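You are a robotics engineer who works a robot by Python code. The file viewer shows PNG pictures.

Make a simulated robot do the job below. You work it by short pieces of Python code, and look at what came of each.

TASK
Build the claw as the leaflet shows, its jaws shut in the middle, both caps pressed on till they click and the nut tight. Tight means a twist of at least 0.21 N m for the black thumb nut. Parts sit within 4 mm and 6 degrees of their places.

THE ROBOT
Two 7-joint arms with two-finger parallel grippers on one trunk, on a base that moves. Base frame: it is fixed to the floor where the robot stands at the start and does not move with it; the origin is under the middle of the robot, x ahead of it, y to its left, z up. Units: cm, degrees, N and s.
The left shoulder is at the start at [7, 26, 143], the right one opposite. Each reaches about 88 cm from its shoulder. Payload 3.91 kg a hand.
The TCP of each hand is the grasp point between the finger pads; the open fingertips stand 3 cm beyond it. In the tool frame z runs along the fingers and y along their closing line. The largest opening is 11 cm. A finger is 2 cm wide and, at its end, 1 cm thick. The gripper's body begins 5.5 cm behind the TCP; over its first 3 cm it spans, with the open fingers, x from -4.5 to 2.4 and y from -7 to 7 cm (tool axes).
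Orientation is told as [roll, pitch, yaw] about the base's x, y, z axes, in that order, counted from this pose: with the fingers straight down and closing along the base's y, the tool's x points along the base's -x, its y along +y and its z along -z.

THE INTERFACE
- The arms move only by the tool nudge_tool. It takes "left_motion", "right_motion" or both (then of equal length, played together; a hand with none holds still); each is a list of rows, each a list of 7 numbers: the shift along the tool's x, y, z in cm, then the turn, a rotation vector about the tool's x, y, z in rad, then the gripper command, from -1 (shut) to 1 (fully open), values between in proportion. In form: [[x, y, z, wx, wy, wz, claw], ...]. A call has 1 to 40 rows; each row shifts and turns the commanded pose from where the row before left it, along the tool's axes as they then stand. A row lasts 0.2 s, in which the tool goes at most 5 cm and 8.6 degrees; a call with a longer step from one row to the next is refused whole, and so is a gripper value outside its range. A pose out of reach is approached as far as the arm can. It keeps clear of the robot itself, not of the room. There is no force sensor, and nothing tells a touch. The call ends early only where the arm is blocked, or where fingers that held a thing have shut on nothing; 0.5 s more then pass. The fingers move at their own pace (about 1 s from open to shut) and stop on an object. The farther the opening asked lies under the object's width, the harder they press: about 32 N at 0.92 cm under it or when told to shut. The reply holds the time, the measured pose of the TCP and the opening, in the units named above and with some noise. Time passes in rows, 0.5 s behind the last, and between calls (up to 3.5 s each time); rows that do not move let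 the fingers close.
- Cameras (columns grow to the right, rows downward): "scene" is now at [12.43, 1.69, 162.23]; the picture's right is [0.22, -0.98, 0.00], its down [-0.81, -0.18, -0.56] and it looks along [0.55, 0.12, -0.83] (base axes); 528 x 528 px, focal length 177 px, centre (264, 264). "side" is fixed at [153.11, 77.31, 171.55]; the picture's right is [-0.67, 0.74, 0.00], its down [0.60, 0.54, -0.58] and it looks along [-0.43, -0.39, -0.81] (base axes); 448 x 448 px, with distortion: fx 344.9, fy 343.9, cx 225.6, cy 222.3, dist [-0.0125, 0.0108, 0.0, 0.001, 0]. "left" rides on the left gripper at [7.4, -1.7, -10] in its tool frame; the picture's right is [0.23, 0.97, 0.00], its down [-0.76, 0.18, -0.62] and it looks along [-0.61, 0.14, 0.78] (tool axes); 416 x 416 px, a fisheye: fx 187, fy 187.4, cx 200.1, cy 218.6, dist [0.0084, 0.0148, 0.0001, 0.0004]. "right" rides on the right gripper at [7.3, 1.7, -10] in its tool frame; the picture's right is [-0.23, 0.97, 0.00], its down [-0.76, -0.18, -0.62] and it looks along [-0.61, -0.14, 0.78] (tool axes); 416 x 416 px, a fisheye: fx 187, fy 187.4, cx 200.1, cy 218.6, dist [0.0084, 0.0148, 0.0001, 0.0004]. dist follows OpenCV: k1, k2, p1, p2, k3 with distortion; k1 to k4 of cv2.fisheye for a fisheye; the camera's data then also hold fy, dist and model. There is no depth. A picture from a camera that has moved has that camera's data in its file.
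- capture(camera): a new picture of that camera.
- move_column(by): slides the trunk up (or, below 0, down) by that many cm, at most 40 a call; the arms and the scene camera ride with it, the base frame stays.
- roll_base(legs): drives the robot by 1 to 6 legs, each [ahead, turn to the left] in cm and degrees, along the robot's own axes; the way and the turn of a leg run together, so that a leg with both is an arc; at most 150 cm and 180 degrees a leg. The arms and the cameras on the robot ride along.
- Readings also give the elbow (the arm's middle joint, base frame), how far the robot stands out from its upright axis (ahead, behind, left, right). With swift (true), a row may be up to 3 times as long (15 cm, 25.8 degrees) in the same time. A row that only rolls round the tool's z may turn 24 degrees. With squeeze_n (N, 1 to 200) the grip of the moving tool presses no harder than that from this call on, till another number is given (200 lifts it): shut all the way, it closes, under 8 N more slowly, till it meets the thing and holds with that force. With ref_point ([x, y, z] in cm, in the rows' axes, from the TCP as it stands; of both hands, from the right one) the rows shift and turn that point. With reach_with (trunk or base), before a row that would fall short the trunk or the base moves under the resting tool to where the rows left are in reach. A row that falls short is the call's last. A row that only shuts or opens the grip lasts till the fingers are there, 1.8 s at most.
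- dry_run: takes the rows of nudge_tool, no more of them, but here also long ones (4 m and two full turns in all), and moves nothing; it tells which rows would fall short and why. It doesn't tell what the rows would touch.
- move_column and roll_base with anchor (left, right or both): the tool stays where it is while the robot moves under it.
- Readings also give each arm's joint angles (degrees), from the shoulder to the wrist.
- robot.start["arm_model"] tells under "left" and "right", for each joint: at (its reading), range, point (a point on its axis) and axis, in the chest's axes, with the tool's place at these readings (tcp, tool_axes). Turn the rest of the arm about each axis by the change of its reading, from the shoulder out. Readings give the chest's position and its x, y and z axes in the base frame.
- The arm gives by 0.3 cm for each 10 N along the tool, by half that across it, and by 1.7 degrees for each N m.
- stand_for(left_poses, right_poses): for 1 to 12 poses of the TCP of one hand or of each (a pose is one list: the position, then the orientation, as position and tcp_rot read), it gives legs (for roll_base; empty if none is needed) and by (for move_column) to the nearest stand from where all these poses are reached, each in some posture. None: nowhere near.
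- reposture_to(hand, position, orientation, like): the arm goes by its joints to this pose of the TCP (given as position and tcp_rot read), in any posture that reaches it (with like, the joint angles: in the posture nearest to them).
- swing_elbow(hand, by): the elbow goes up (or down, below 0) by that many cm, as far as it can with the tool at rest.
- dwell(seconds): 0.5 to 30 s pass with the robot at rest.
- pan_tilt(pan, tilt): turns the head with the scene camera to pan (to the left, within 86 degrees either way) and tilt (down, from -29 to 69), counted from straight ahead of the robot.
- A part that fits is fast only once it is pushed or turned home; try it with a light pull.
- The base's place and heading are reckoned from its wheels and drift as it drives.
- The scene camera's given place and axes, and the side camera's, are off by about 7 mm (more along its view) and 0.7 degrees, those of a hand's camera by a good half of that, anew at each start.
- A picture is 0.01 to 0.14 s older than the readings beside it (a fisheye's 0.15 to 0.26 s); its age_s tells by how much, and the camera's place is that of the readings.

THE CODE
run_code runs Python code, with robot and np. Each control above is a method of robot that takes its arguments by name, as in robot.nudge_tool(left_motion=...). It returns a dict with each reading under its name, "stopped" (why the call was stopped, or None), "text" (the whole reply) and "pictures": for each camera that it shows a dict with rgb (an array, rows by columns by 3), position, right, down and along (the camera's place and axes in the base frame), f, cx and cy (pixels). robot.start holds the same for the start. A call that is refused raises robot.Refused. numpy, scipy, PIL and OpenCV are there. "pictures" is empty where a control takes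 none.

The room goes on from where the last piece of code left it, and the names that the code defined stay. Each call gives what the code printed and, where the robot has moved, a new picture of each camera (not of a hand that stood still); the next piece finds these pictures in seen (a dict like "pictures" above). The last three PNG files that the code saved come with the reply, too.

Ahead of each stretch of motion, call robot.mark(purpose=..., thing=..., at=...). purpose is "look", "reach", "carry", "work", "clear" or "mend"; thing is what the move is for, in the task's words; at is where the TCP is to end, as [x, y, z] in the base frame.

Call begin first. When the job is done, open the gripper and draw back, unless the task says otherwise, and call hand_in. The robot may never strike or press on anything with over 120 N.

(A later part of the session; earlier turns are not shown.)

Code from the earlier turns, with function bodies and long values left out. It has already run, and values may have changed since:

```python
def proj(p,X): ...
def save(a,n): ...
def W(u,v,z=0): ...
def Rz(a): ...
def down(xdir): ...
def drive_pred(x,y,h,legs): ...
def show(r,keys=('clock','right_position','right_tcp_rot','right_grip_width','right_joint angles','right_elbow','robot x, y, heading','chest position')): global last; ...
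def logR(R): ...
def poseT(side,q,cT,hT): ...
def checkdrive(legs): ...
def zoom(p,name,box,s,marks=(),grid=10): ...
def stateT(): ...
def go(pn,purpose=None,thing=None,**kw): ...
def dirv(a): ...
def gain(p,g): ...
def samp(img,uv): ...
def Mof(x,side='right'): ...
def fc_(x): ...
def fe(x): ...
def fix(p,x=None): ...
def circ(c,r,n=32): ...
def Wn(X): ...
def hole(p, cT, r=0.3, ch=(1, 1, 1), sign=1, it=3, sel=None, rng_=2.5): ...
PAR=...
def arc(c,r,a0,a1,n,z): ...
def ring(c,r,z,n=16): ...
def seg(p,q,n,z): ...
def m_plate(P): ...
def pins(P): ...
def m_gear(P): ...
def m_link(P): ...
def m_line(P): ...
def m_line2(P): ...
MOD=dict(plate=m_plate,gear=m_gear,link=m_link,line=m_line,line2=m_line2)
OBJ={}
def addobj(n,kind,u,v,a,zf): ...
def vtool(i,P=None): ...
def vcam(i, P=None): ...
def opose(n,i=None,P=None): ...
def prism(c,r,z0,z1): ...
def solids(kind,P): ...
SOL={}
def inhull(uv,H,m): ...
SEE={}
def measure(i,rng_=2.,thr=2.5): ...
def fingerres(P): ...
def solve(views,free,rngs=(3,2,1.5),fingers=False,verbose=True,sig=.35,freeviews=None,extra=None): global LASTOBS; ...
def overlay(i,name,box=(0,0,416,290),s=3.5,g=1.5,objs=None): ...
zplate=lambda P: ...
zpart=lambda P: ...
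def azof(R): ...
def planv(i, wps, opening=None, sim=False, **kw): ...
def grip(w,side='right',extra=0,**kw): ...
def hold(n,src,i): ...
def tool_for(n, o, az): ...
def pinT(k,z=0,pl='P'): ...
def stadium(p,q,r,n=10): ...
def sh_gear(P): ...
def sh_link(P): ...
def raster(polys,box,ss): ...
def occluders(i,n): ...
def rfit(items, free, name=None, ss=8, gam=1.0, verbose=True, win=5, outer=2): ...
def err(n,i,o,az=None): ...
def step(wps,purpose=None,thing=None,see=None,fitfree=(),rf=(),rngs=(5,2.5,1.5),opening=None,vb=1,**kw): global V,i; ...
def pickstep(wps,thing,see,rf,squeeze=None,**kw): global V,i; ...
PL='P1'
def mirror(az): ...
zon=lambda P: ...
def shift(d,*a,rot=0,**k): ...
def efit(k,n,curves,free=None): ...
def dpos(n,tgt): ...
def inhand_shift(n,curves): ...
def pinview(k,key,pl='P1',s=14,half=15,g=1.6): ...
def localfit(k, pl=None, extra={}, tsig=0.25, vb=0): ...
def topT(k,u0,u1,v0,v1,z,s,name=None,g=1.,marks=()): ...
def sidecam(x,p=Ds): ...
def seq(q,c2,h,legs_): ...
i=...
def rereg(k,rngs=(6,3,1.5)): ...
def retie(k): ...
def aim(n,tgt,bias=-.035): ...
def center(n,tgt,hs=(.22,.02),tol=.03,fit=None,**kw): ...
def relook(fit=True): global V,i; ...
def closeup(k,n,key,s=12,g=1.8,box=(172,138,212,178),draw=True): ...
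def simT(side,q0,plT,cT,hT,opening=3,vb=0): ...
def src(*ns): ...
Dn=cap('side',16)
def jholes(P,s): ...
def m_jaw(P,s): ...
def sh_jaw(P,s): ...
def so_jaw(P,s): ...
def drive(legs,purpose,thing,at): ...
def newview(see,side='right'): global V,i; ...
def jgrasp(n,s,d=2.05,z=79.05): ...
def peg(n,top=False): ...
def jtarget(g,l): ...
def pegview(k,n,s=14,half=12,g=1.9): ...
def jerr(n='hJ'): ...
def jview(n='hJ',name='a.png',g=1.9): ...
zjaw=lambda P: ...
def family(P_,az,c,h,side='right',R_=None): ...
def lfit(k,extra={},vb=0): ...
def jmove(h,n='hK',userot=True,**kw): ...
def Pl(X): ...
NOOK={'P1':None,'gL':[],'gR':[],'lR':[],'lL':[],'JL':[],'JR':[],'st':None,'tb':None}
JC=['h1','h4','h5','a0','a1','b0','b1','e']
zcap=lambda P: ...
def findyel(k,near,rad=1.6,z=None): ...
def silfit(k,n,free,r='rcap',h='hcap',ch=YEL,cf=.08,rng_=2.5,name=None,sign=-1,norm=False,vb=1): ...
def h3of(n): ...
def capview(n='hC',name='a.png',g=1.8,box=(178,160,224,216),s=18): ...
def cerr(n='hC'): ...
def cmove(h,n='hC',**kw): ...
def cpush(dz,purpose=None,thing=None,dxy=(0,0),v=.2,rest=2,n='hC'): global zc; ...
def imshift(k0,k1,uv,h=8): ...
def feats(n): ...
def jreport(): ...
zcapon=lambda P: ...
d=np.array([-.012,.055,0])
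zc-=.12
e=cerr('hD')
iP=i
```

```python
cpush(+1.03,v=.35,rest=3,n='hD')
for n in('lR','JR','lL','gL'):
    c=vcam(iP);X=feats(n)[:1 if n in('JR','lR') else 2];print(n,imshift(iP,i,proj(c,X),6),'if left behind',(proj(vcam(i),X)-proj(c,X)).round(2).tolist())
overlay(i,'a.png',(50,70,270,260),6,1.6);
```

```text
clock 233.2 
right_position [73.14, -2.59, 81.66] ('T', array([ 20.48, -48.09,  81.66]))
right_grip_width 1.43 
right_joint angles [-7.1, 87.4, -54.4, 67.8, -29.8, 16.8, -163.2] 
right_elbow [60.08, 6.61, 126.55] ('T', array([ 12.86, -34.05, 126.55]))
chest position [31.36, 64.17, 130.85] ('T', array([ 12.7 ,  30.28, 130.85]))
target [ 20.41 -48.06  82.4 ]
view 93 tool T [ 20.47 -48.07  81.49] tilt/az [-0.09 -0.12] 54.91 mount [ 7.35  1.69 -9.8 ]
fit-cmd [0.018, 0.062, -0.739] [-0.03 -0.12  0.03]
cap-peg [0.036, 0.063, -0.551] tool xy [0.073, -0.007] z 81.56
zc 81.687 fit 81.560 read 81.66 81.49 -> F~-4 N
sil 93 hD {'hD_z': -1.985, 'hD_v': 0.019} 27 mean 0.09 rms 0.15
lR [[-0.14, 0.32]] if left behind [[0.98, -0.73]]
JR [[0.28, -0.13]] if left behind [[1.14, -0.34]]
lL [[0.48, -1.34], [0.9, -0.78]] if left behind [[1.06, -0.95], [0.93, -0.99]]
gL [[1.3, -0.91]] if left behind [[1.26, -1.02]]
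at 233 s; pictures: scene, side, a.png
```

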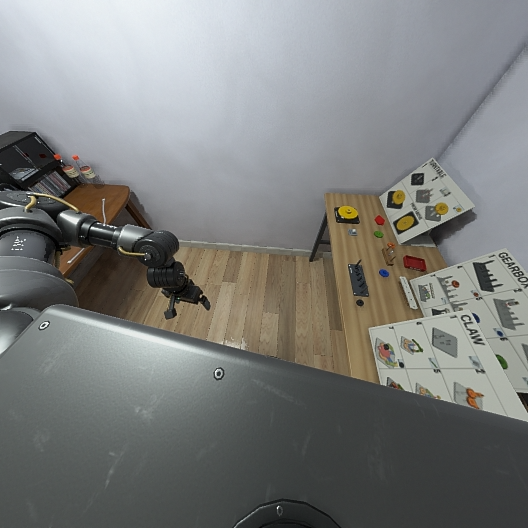

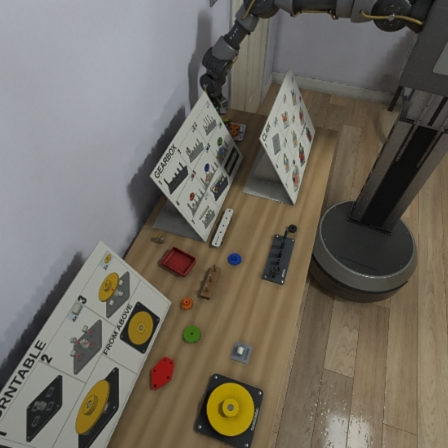

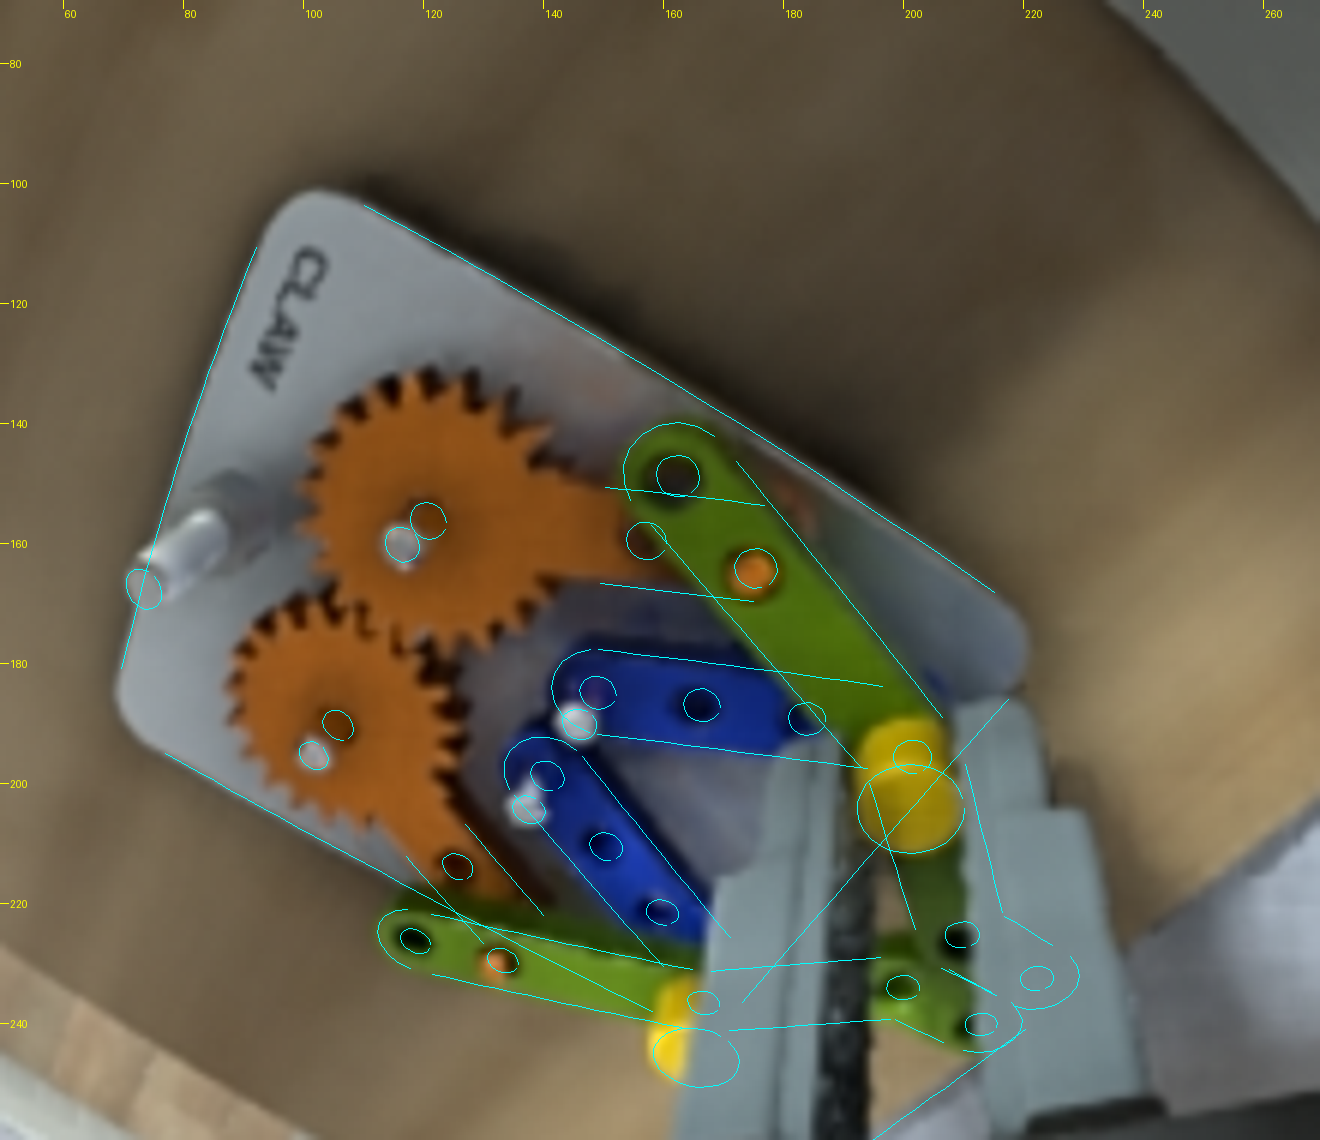

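```python
c_=pinT('LR',0,PL);o=opose('hD',i)[0];d=Pl(o)-[PAR['b'],-PAR['c'],0];th=np.degrees(np.arctan2(d[0],-d[1]));da=25.4-th;print(th,da,np.hypot(*d[:2]))
p,R=vtool(i);p=p+[0,0,-.17];zc-=.17
step([(p,R),(c_+Rz(da)@(p-c_),Rz(da)@R)],'work','shut the jaws',v=.15,w=2,blend=.03,rest=2,vb=0);lfit(i);print(vtool(i)[0])
o=opose('hD',i)[0];addobj('CR','cap',o[0],o[1],0,zcapon);NOOK['CR']=[];print(Pl(o))
robot.mark(purpose='clear',thing='yellow cap (second)',at=W(*(vtool(i)[0]+[-4,-.5,6])).round(1).tolist())
grip(2.6)
PAR['JR_u']-=.1;PAR['JR_v']-=.05
shift([[0,0,2.5],[-3.5,-.5,6]],see=NOOK,v=2.5,blend=1,rest=1,vb=0);lfit(i);iCR=i
for n in('JL','JR'): efit(i,n,JC)
jreport();overlay(i,'a.png',(90,40,290,230),6.5,1.6);
```

```text
27.433052637143412 -2.033052637143413 4.7667963104345
clock 234.5 
right_position [72.99, -2.77, 81.57] ('T', array([ 20.26, -48.19,  81.57]))
right_grip_width 1.43 
right_joint angles [-7.3, 87.3, -54.5, 67.3, -29.6, 17.2, -161.7] 
right_elbow [60.14, 6.91, 126.38] ('T', array([ 13.05, -33.81, 126.38]))
chest position [31.36, 64.18, 130.85] ('T', array([ 12.7 ,  30.29, 130.85]))
target [ 20.26 -48.1   81.39]
view 94 tool T [ 20.24 -48.22  81.69] tilt/az [-0.02 -0.11] 53.06 mount [  7.32   1.73 -10.07]
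fit-cmd [-0.019, -0.072, 0.225] [-0.16 -0.46  0.37]
[ 20.24 -48.17  81.52]
[ 2.91 -7.79  2.98]
clock 235.3 
right_position [73.01, -2.78, 81.55] ('T', array([ 20.28, -48.21,  81.55]))
right_grip_width 2.61 
clock 236.9 
right_position [70.01, -4.84, 87.72] ('T', array([ 16.67, -48.72,  87.72]))
right_grip_width 2.61 
right_joint angles [-12.5, 99.2, -65.6, 77.3, -12.5, 21.4, -151.1] 
right_elbow [60.97, 6.99, 133.79] ('T', array([ 13.83, -34.1 , 133.79]))
chest position [31.36, 64.17, 130.85] ('T', array([ 12.7 ,  30.28, 130.85]))
target [ 16.74 -48.67  87.52]
view 95 tool T [ 16.82 -48.57  87.7 ] tilt/az [ 0.08 -0.07] 53.09 mount [ 7.54  1.73 -9.94]
fit-cmd [-0.036, 0.128, 0.137] [-0.27 -0.13  0.13]
JL_u=12.931(0.009) JL_v=-45.233(0.011) JL_a=-65.435(0.134)
v 95 [-0.13 -0.02 -0.12  0.   -0.01 -0.13]  JL.h1:16,0.10/0.25 JL.h4:16,0.16/0.31 JL.a0:15,-0.42/0.15 JL.a1:16,-0.44/0.37 JL.b0:8,-0.57/0.09 JL.b1:10,-0.70/0.24 JL.e:9,0.08/0.20
rms 0.414
JR_u=21.154(0.006) JR_v=-44.559(0.010) JR_a=-103.651(0.086)
v 95 [-0.13 -0.02 -0.12  0.   -0.01 -0.13]  JR.h1:16,-0.20/0.36 JR.h4:16,0.14/0.27 JR.h5:16,0.15/0.47 JR.a0:16,0.14/0.14 JR.a1:16,0.17/0.17 JR.b0:10,0.04/0.15 JR.b1:10,-0.05/0.37 JR.e:9,0.32/0.09
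rms 0.326
JL [[-4.68, -2.77], [-4.15, -4.29], [-2.97, -7.67], [-0.71, -10.29], [-0.67, -11.91]] theta link 25.9 gear 26.4 yaw 19.3
JR [[4.62, -2.85], [4.1, -4.37], [2.94, -7.76], [0.7, -10.39], [0.67, -12.01]] theta link 25.2 gear 25.5 yaw -18.9
at 237 s; pictures: scene, right, side, a.png
```

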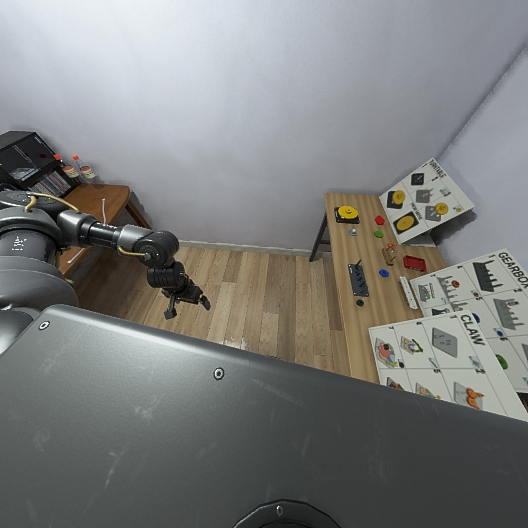

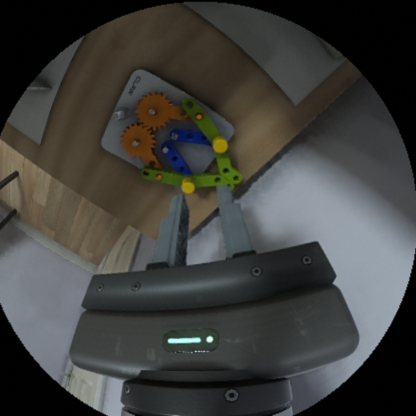

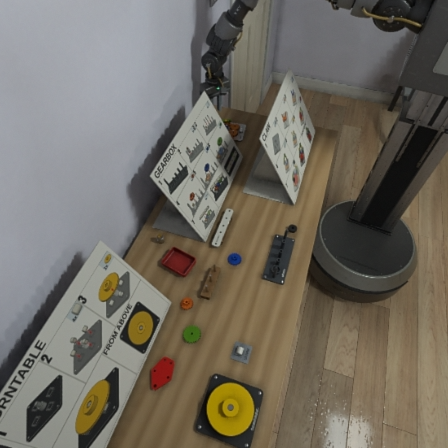

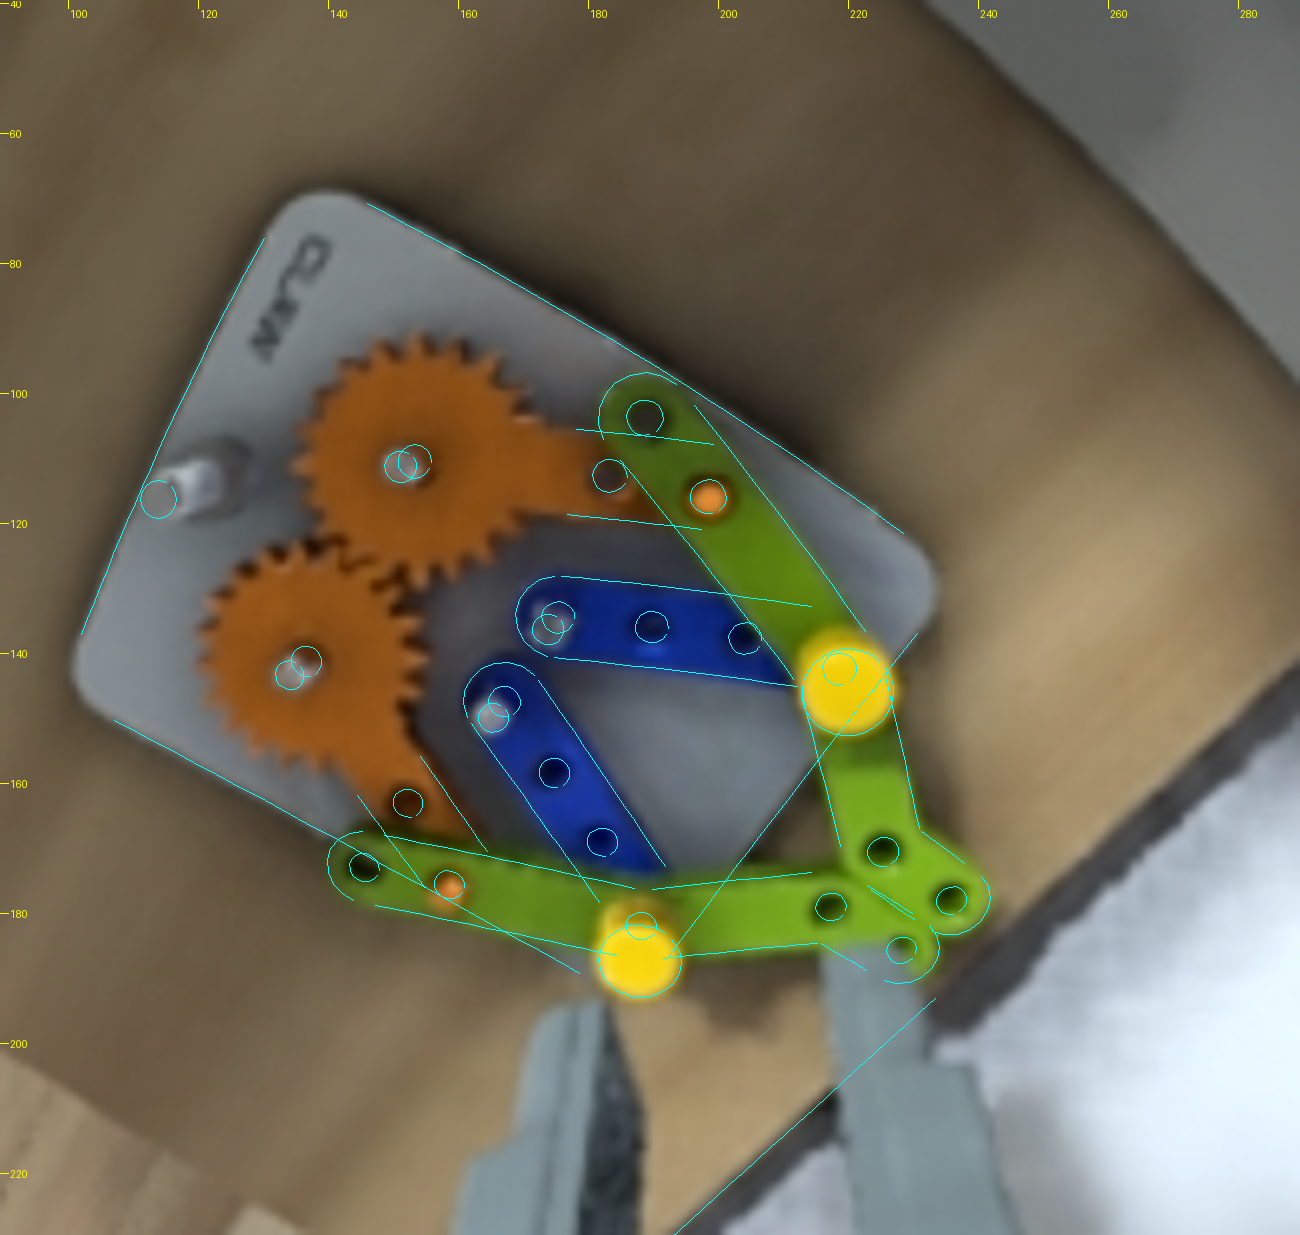

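```python
for n,th in(('gL',-26.3),('lL',-25.7),('gR',25.6),('lR',25.3)): PAR[n+'_a']=PAR[PL+'_a']-90+th
save(np.hstack([topT(k,106,121,-39,-23,76.56,40,None,1.1) for k in(48,69,83)]),'a.png')
zoom(Dn,'b.png',(140,350,190,400),16);
```

```text
at 237 s; pictures: a.png, b.png
```

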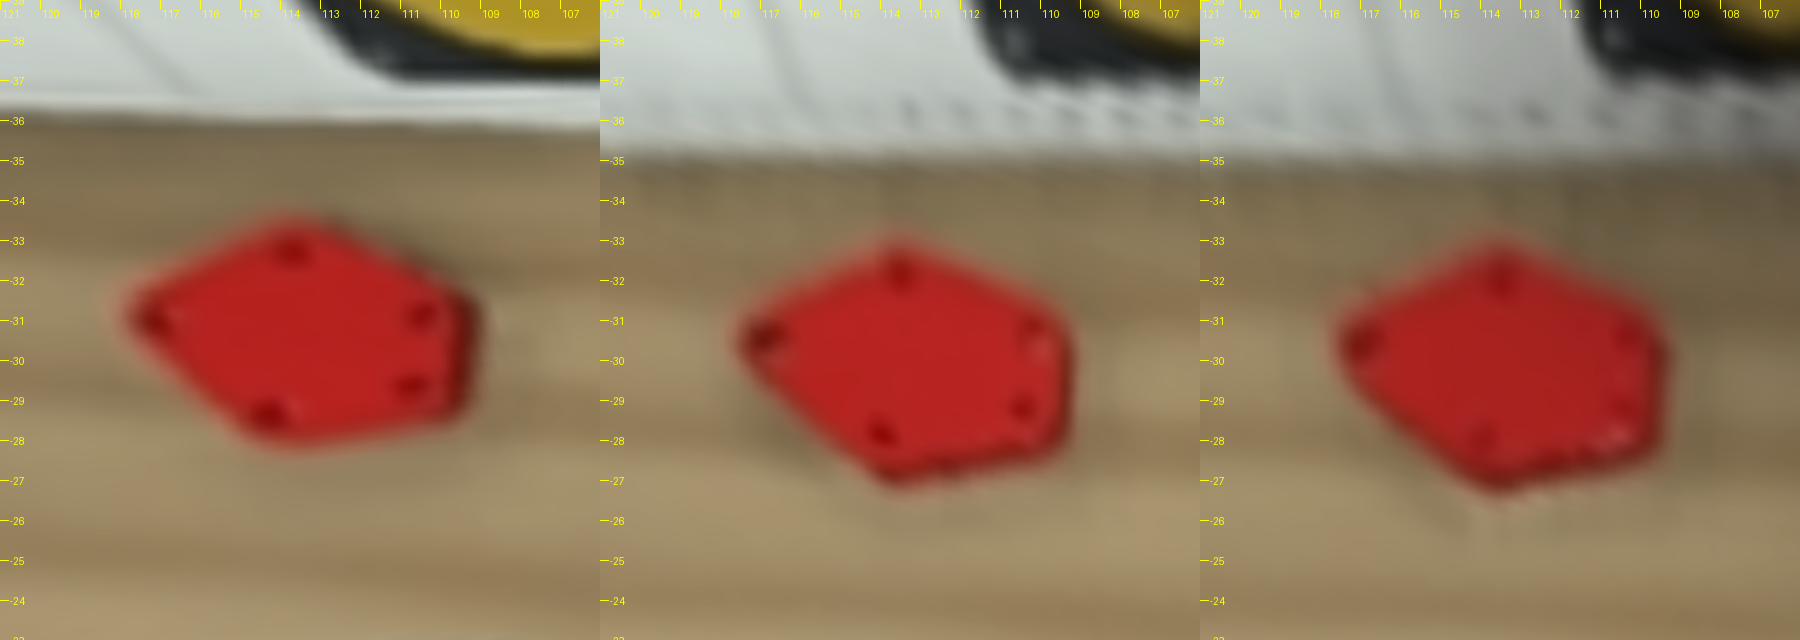

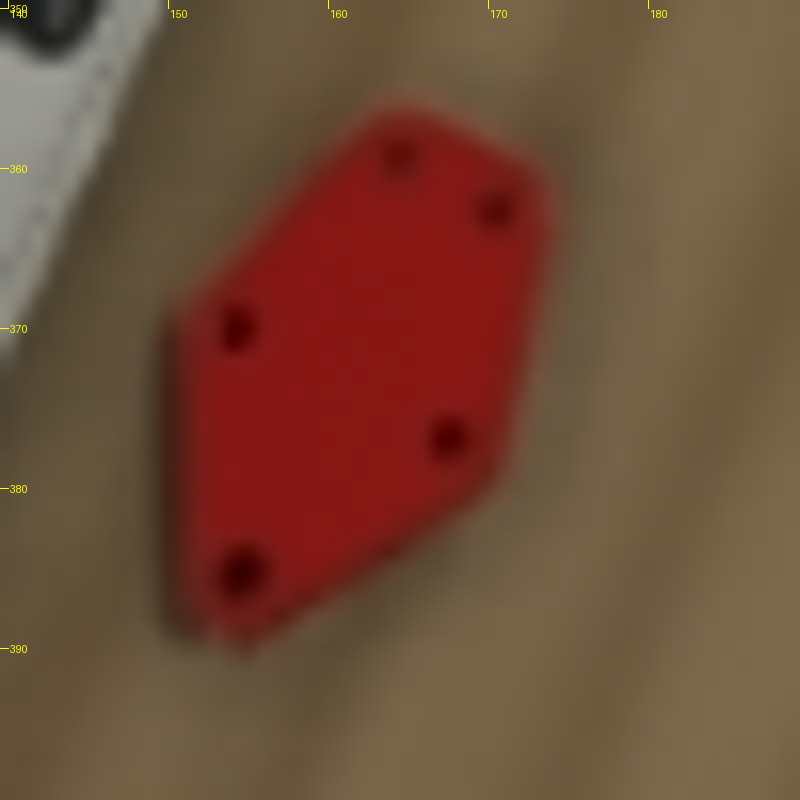

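```python
RD=(1,-.5,-.5);PAR.update(wc=.72,rhs=.38)
def cpoly(P):
    p=pins(P);return [np.array(p[k],float) for k in('LL','LR','GR','S','GL')]
def m_cover(P):
    C={k:(*ring(c,P['rhs' if k=='S' else 'rh'],0),RD,1) for k,c in pins(P).items()};H=cpoly(P)
    for k in range(5):
        a,b=H[k],H[(k+1)%5];t=(b-a)/np.linalg.norm(b-a);nr=np.array([t[1],-t[0]]);C['e%d'%k]=(*seg(a+P['wc']*nr,b+P['wc']*nr,7 if k==0 else 14,0),RD,-1)
    return C
MOD['cover']=m_cover;SOL['cover']=lambda P:[np.vstack([prism(c,.72,-P['tg'],0) for c in cpoly(P)])]
addobj('K','cover',113.85,-30.2,-97,zpart);print(pins(PAR))
c0_,h0_=stateT();q0_=np.array(last['right_joint angles']);pK=np.array([113.7,-30.2,79.05])
for d,a in ((74,16),):
    x,y,h=drive_pred(c0_[0],c0_[1],h0_,[[d,a]]);c2=np.array([x,y,c0_[2]]);print('--- drive',d,a,c2,h)
    q=seq(q0_,c0_,h0_,[('up',[((17.5,-42,96),15),((22,-35,103),-45)])])
    pe,Re=poseT('right',q,c2,h);print(pe,azof(Re))
    q=seq(q,c2,h,[('pre',[(pK+[0,0,7],-97),(pK,-97)]),('back',[(pK+[0,0,5],-97),(pe,-30)])])
    q=seq(q,c0_,h0_,[('down',[((17,-39,92),0),((16.7,-40.75,80),5.3)])])
```

```text
{'GR': (2.017230195301982, 0), 'GL': (-2.017230195301982, 0), 'LR': (0.8992484933939698, -3.4175944765454207), 'LL': (-0.8992484933939698, -3.4175944765454207), 'S': (0, 3.0819891835703324)}
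--- drive 74 16 [ 86.45  31.28 130.85] 8.77510165978475
up sim 15 [  6. 125. -66. 120. -25.   8. -41.] el [ 12. -29. 150.] {'claw': 7.9, 'gear': 4.0, 'turn': 65.7, 'wall': 3.8} lim 22 
[113.38 -28.91 103.  ] -28.997769647995504
pre sim 13 [  6.  89. -73.  93. -23.  -4.  17.] el [104. -31. 127.] {'claw': 54.0, 'gear': 35.7, 'turn': 1.5, 'wall': 16.8} lim 24 
back sim 12 [  6. 125. -66. 120. -26.   8. -40.] el [102. -26. 150.] {'claw': 54.3, 'gear': 35.8, 'turn': 2.4, 'wall': 16.8} lim 22 
down sim 12 [  -1.   92.  -76.   86.  -13.    5. -103.] el [ 12. -34. 129.] {'claw': 6.6, 'gear': 2.7, 'turn': 66.1, 'wall': 10.7} lim 24
at 237 s; pictures: none, as the robot has not moved
```

```python
pn=planv(i,[((17,-42,96),15),((22,-35,103),-48)],opening=9.5,sim=True,rest=0)
go(pn,'reach','red cover')
LEGS=[[74,15.5]];at=checkdrive(LEGS)
```

```text
sim 16 [  6. 125. -66. 120. -25.   8. -38.] el [ 12. -29. 150.] {'claw': 6.3, 'gear': 4.1, 'turn': 65.9, 'wall': 3.7} lim 22 
clock 240.6 
right_position [68.86, 9.95, 103.07] ('T', array([ 22.21, -34.96, 103.07]))
right_grip_width 9.52 
right_joint angles [5.5, 124.6, -65.6, 120.0, -25.7, 7.9, -38.1] 
right_elbow [56.82, 11.26, 149.99] ('T', array([ 12.01, -28.43, 149.99]))
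chest position [31.37, 64.18, 130.85] ('T', array([ 12.71,  30.28, 130.85]))
target [ 22. -35. 103.]
[31.13 28.58 -3.35] leg 43.9 colv 19.2 R [ 44.8 -36.  103. ] {'claw': 7.1, 'gear': 5.2, 'turn': 43.7, 'wall': 11.5} L [63. 61. 90.] 65.1
[49.62 28.12  0.53] leg 57.1 colv 17.9 R [ 67.7 -35.4 103. ] {'claw': 19.3, 'gear': 5.5, 'turn': 22.8, 'wall': 12.5} L [79. 62. 90.] 72.0
[68.1  28.92  4.4 ] leg 73.2 colv 17.3 R [ 90.4 -33.2 103. ] {'claw': 39.2, 'gear': 16.1, 'turn': 11.7, 'wall': 15.0} L [96. 65. 90.] 80.2
[86.48 30.96  8.28] leg 90.6 colv 18.0 R [112.9 -29.6 103. ] {'claw': 57.7, 'gear': 38.3, 'turn': 12.3, 'wall': 19.2} L [111.  69.  90.] 88.2
at 241 s; pictures: scene, right, side
```

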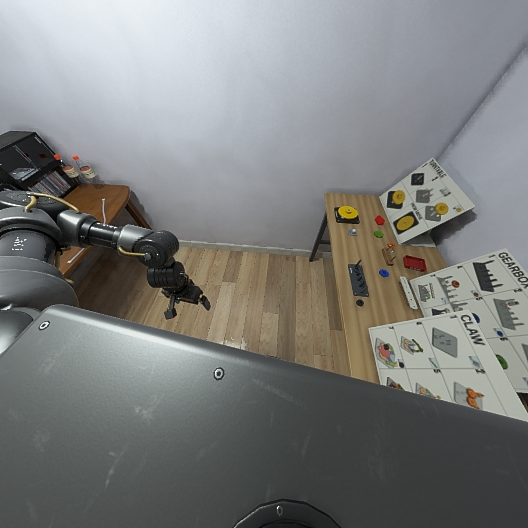

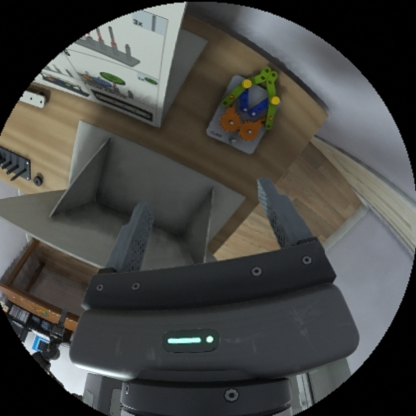

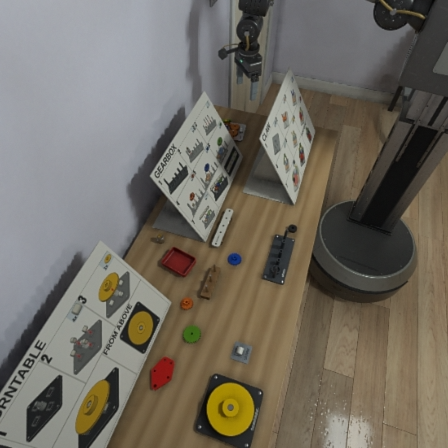

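```python
drive(LEGS,'reach','red cover',at)
newview({'K':[]});iK0=i
o,R=opose('K');topT(i,100,128,-42,-18,76.56,45,'a.png',1.1,marks=[o+R@np.r_[c,0] for c in cpoly(PAR)]);
```

```text
clock 245.0 
right_position [147.42, 55.23, 102.97] ('T', array([112.71, -29.28, 102.97]))
right_grip_width 9.52 
robot x, y, heading [96.82, 97.3, 34.5] 
chest position [96.8, 97.52, 130.91] ('T', array([ 86.14,  31.09, 130.91]))
(array([ 86.14,  31.09, 130.91]), np.float64(8.330492914966442))
view 96 tool T [112.64 -29.3  103.13] tilt/az [-0.43 -0.06] -32.22 mount [  7.33   1.75 -10.1 ]
at 245 s; pictures: scene, right, left, side, a.png
```

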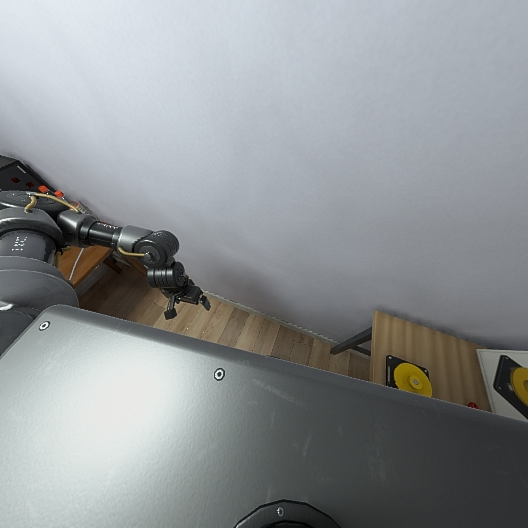

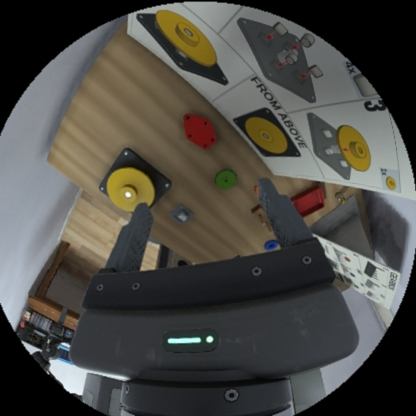

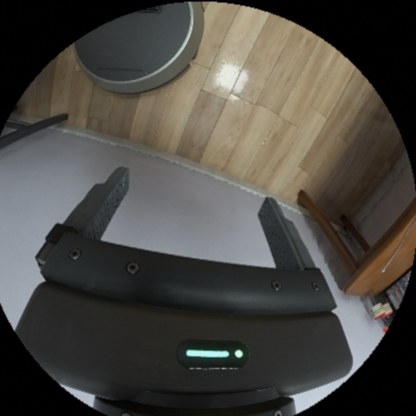

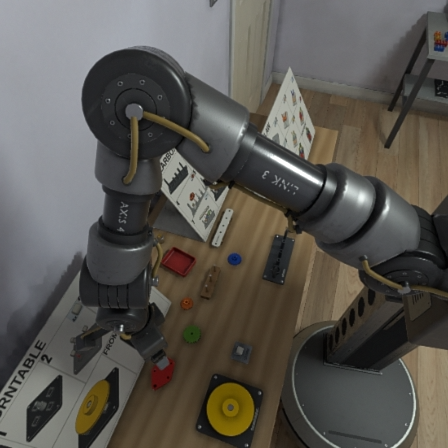

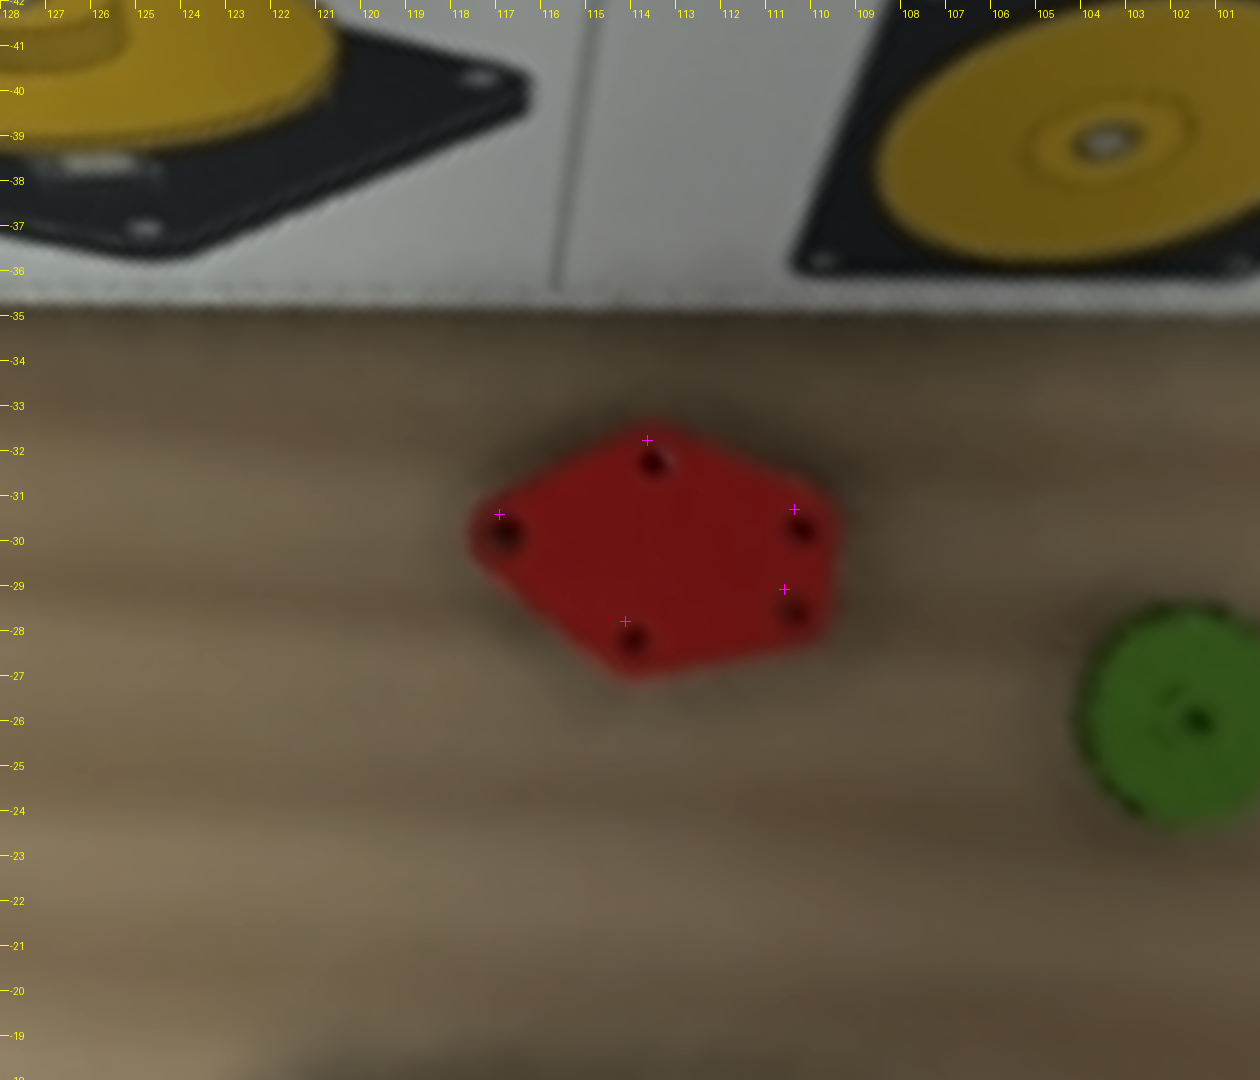

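```python
addobj('K','cover',113.7,-29.77,-97,zpart);HK=['GL','GR','LL','LR','S'];EK=['e%d'%k for k in range(5)]
efit(i,'K',HK)
def kgrasp(z=79.05): o,R=opose('K');p=o+R@[0,-.13,0];p[2]=z;return p,PAR['K_a']
p_,a_=kgrasp()
step([(p_+[0,.3,7],a_),(p_+[0,0,2.4],a_)],'reach','red cover',see={'K':[]},sim=True,rest=4)
for k in range(6): PAR['v%d_%d'%(i,k)]=PAR.get('v%d_%d'%(i,k),0)*.4
SEE[i]={'K':EK};solve([i],['K'],rngs=(5,2.5),freeviews=[],verbose=0);SEE[i]={'K':[]}
efit(i,'K',HK,['K','rhs']);efit(i,'K',EK,['wc']);print(vtool(i)[0]);overlay(i,'a.png',(120,130,280,230),9,1.8);iK1=i
```

```text
K_u=113.684(0.013) K_v=-29.739(0.013) K_a=-96.883(0.250)
v 96 [0 0 0 0 0 0]  K.GR:16,-0.01/0.24 K.GL:16,-0.09/0.18 K.LR:16,-0.10/0.21 K.LL:16,-0.09/0.17 K.S:16,0.22/0.13
rms 0.226
 sim 16 [  5.  92. -70.  97. -26.  -5.  18.] el [104. -31. 129.] {'claw': 53.9, 'gear': 35.4, 'turn': 3.1, 'wall': 17.2} lim 24 
clock 248.3 
right_position [148.34, 55.15, 81.43] ('T', array([113.5 , -29.77,  81.43]))
right_grip_width 9.52 
right_joint angles [5.4, 91.7, -69.9, 97.1, -25.2, -4.6, 18.1] 
right_elbow [139.76, 49.58, 129.02] ('T', array([103.34, -30.94, 129.02]))
chest position [96.72, 97.38, 130.85] ('T', array([ 86.01,  31.  , 130.85]))
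target [113.56 -29.72  81.45]
view 97 tool T [113.52 -29.6   81.3 ] tilt/az [0.27 0.19] -96.83 mount [ 7.17  1.7  -9.84]
fit-cmd [0.0, 0.0, 0.0] [ 0. -0. -0.]
K_u=113.677(0.006) K_v=-29.722(0.007) K_a=-96.680(0.131) rhs=0.395(0.010)
v 97 [ 0.02 -0.05  0.06 -0.08  0.11 -0.02]  K.GR:16,0.29/0.17 K.GL:16,0.36/0.15 K.LR:16,0.05/0.16 K.LL:16,0.29/0.08 K.S:16,-0.00/0.25
rms 0.224
wc=0.871(0.005)
v 97 [ 0.02 -0.05  0.06 -0.08  0.11 -0.02]  K.e0:7,-0.06/0.16 K.e1:14,-0.12/0.12 K.e2:14,-0.11/0.15 K.e3:14,0.12/0.17 K.e4:14,0.21/0.06
rms 0.192
[113.53 -29.65  81.36]
at 248 s; pictures: scene, right, side, a.png
```

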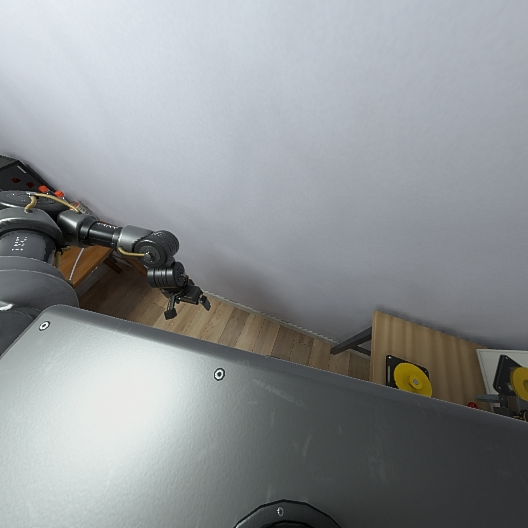

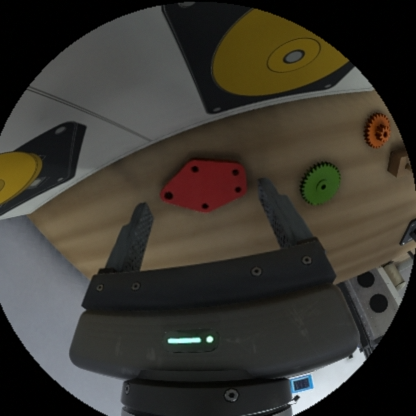

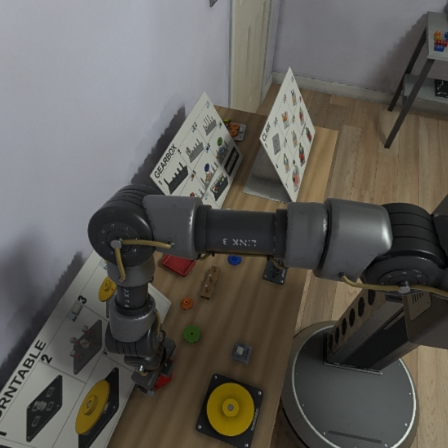

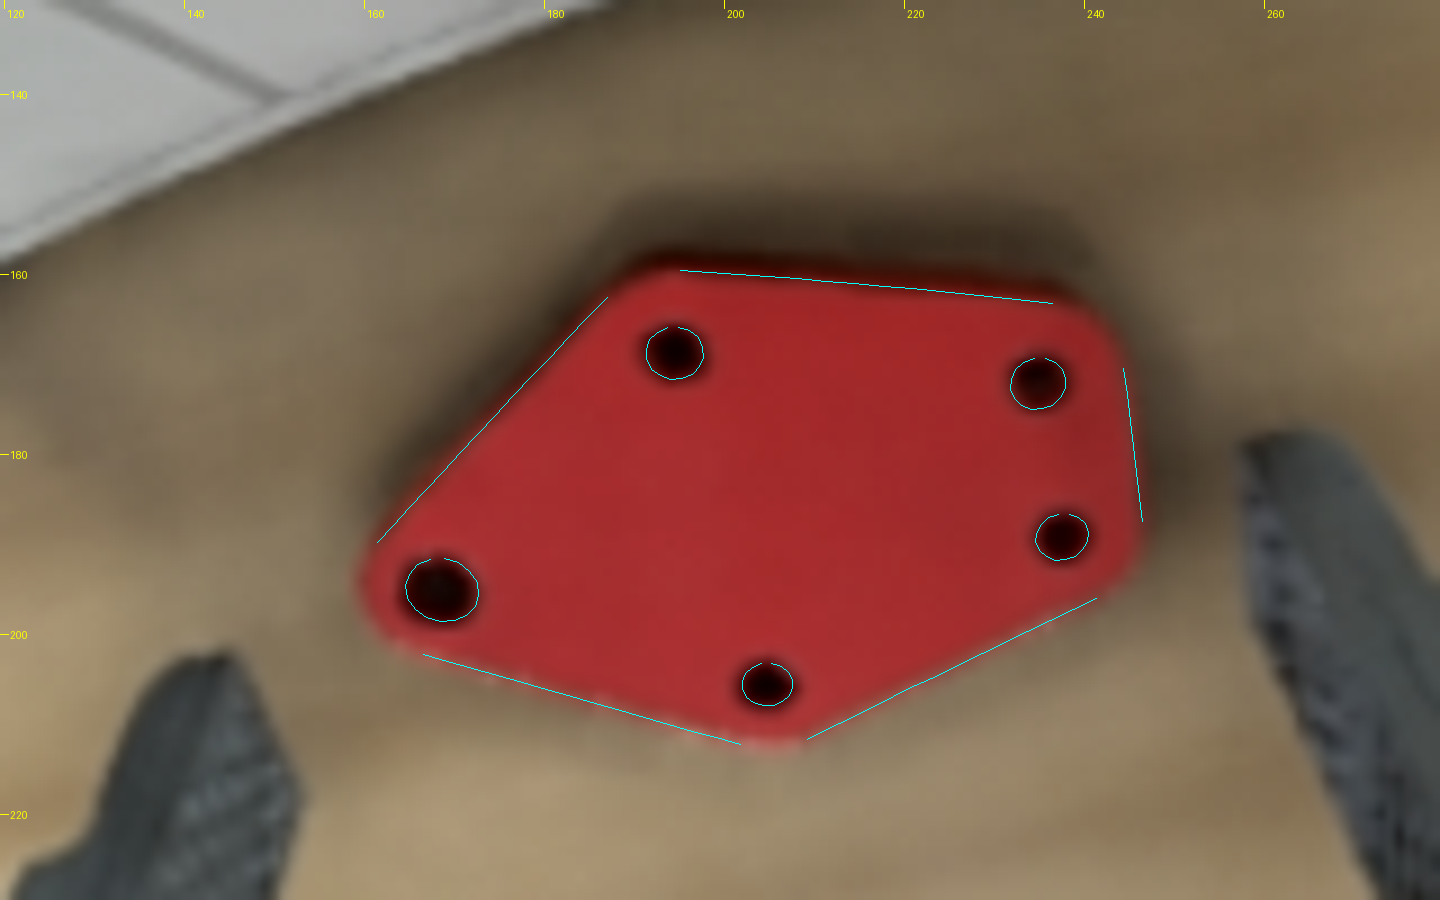

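```python
PAR['tk']=.8;OBJ['K']=('cover',lambda P:P['zT']+P['tk']);SOL['cover']=lambda P:[np.vstack([prism(c,.9,-P['tk'],0) for c in cpoly(P)])]
efit(i,'K',HK,['K','tk']);efit(i,'K',HK,['K','tk']);print(PAR['tk'])
c=vcam(i);o,R=opose('K');X=m_cover(PAR)['e1'][0];zoom(gain(c,2.5),'b.png',(185,148,245,175),24,[proj(c,o+(X-[0,0,h])@R.T) for h in(0,.5,.8)]);
```

```text
K_u=113.670(0.008) K_v=-29.753(0.018) K_a=-96.662(0.129) tk=0.862(0.034)
v 97 [ 0.02 -0.05  0.06 -0.08  0.11 -0.02]  K.GR:16,0.30/0.19 K.GL:16,0.39/0.16 K.LR:16,0.06/0.12 K.LL:16,0.29/0.10 K.S:16,-0.02/0.16
rms 0.217
K_u=113.670(0.008) K_v=-29.754(0.018) K_a=-96.662(0.129) tk=0.862(0.033)
v 97 [ 0.02 -0.05  0.06 -0.08  0.11 -0.02]  K.GR:16,0.30/0.19 K.GL:16,0.40/0.16 K.LR:16,0.06/0.12 K.LL:16,0.29/0.10 K.S:16,-0.02/0.15
rms 0.217
0.8624853569985802
at 248 s; pictures: b.png
```

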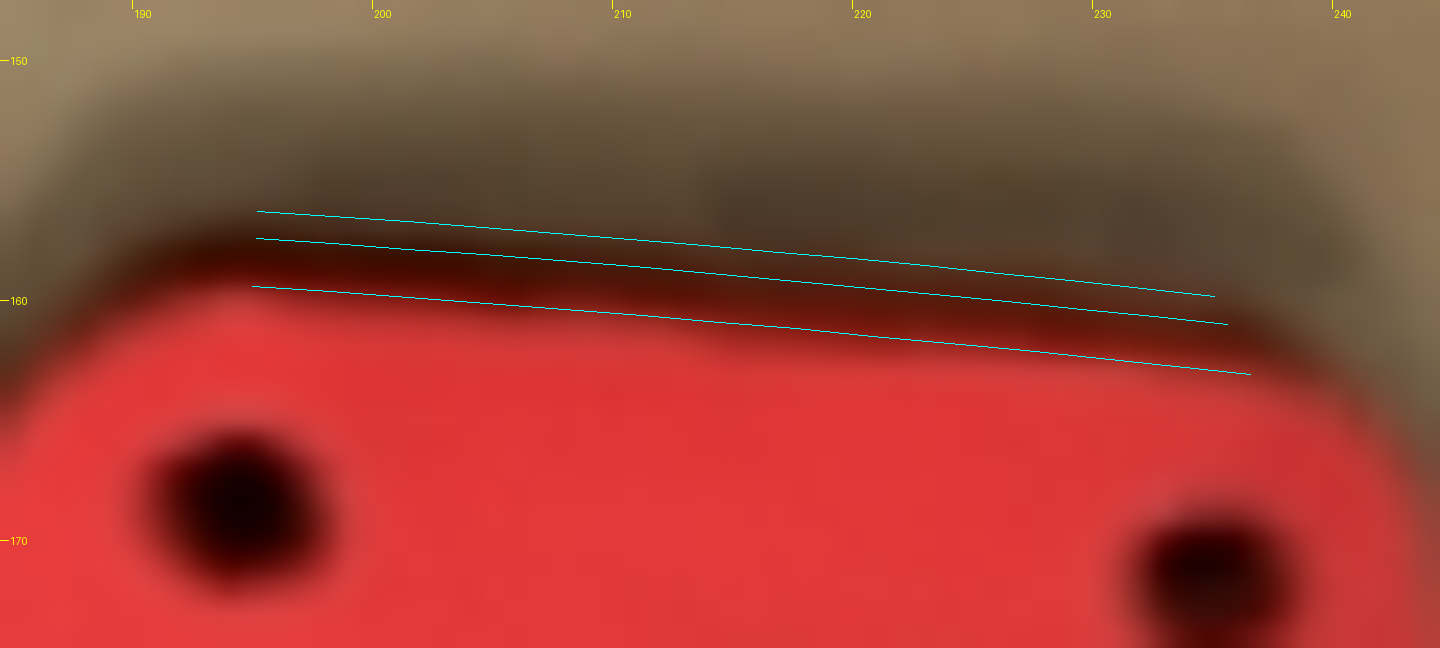

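```python
PAR['tk']=.8;PAR['v%d_2'%i]-=.04;efit(i,'K',HK)
o,R=opose('K');p_=o+R@[0,-.17,0];p_[2]=79.03
pickstep([(p_,PAR['K_a'])],'red cover',{'K':[]},[],v=1.5)
R=vtool(i)[1];w=np.degrees(logR(down(azof(R))@R.T));PAR['v%d_3'%i],PAR['v%d_4'%i]=w[0],w[1];PAR['v%d_2'%i]=0.
SEE[i]={'K':EK};solve([i],['K'],rngs=(5,2.5),freeviews=[],verbose=0);SEE[i]={'K':[]}
efit(i,'K',HK);efit(i,'K',HK+EK[1:],['K','v%d_2'%i]);print(vtool(i)[0]);hold('hV','K',i);iK2=i
overlay(i,'a.png',(120,140,280,240),9,1.8);
```

```text
K_u=113.673(0.006) K_v=-29.742(0.007) K_a=-96.666(0.130)
v 97 [ 0.02 -0.05  0.02 -0.08  0.11 -0.02]  K.GR:16,0.29/0.18 K.GL:16,0.39/0.16 K.LR:16,0.05/0.14 K.LL:16,0.29/0.09 K.S:16,-0.02/0.19
rms 0.221
clock 249.2 
right_position [148.47, 55.13, 79.16] ('T', array([113.61, -29.84,  79.16]))
right_grip_width 9.52 
right_joint angles [5.4, 88.3, -69.7, 93.3, -25.9, -4.6, 16.8] 
right_elbow [140.02, 49.86, 126.86] ('T', array([103.69, -30.81, 126.86]))
chest position [96.72, 97.38, 130.85] ('T', array([ 86.01,  31.  , 130.85]))
target [113.5  -29.72  79.03]
clock 250.3 
right_position [148.42, 55.14, 79.08] ('T', array([113.57, -29.81,  79.08]))
right_grip_width 8.11 
view 98 tool T [113.75 -29.8   79.12] tilt/az [-0.21  0.1 ] -96.92 mount [ 7.32  1.55 -9.99]
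fit-cmd [0.244, -0.074, 0.093] [ 0.1   0.21 -0.26]
K_u=113.913(0.006) K_v=-29.786(0.006) K_a=-96.953(0.122)
v 98 [ 0.    0.    0.   -0.1  -0.21  0.  ]  K.GR:16,-0.08/0.17 K.GL:16,0.18/0.16 K.LR:16,0.15/0.15 K.LL:16,0.30/0.13 K.S:16,0.15/0.30
rms 0.23
K_u=113.908(0.006) K_v=-29.811(0.011) K_a=-96.937(0.102)
v 98 [ 0.    0.   -0.02 -0.1  -0.21  0.  ]  K.GR:16,-0.07/0.23 K.GL:16,0.19/0.16 K.LR:16,0.16/0.14 K.LL:16,0.30/0.15 K.S:16,0.15/0.26 K.e1:14,-0.05/0.19 K.e2:14,-0.03/0.14 K.e3:14,0.10/0.13 K.e4:14,0.15/0.08
rms 0.212
[113.75 -29.8   79.1 ]
held [-0.    0.16 -2.54] -0.012476759719938566 [ 0.  0. -0.]
at 250 s; pictures: scene, right, side, a.png
```

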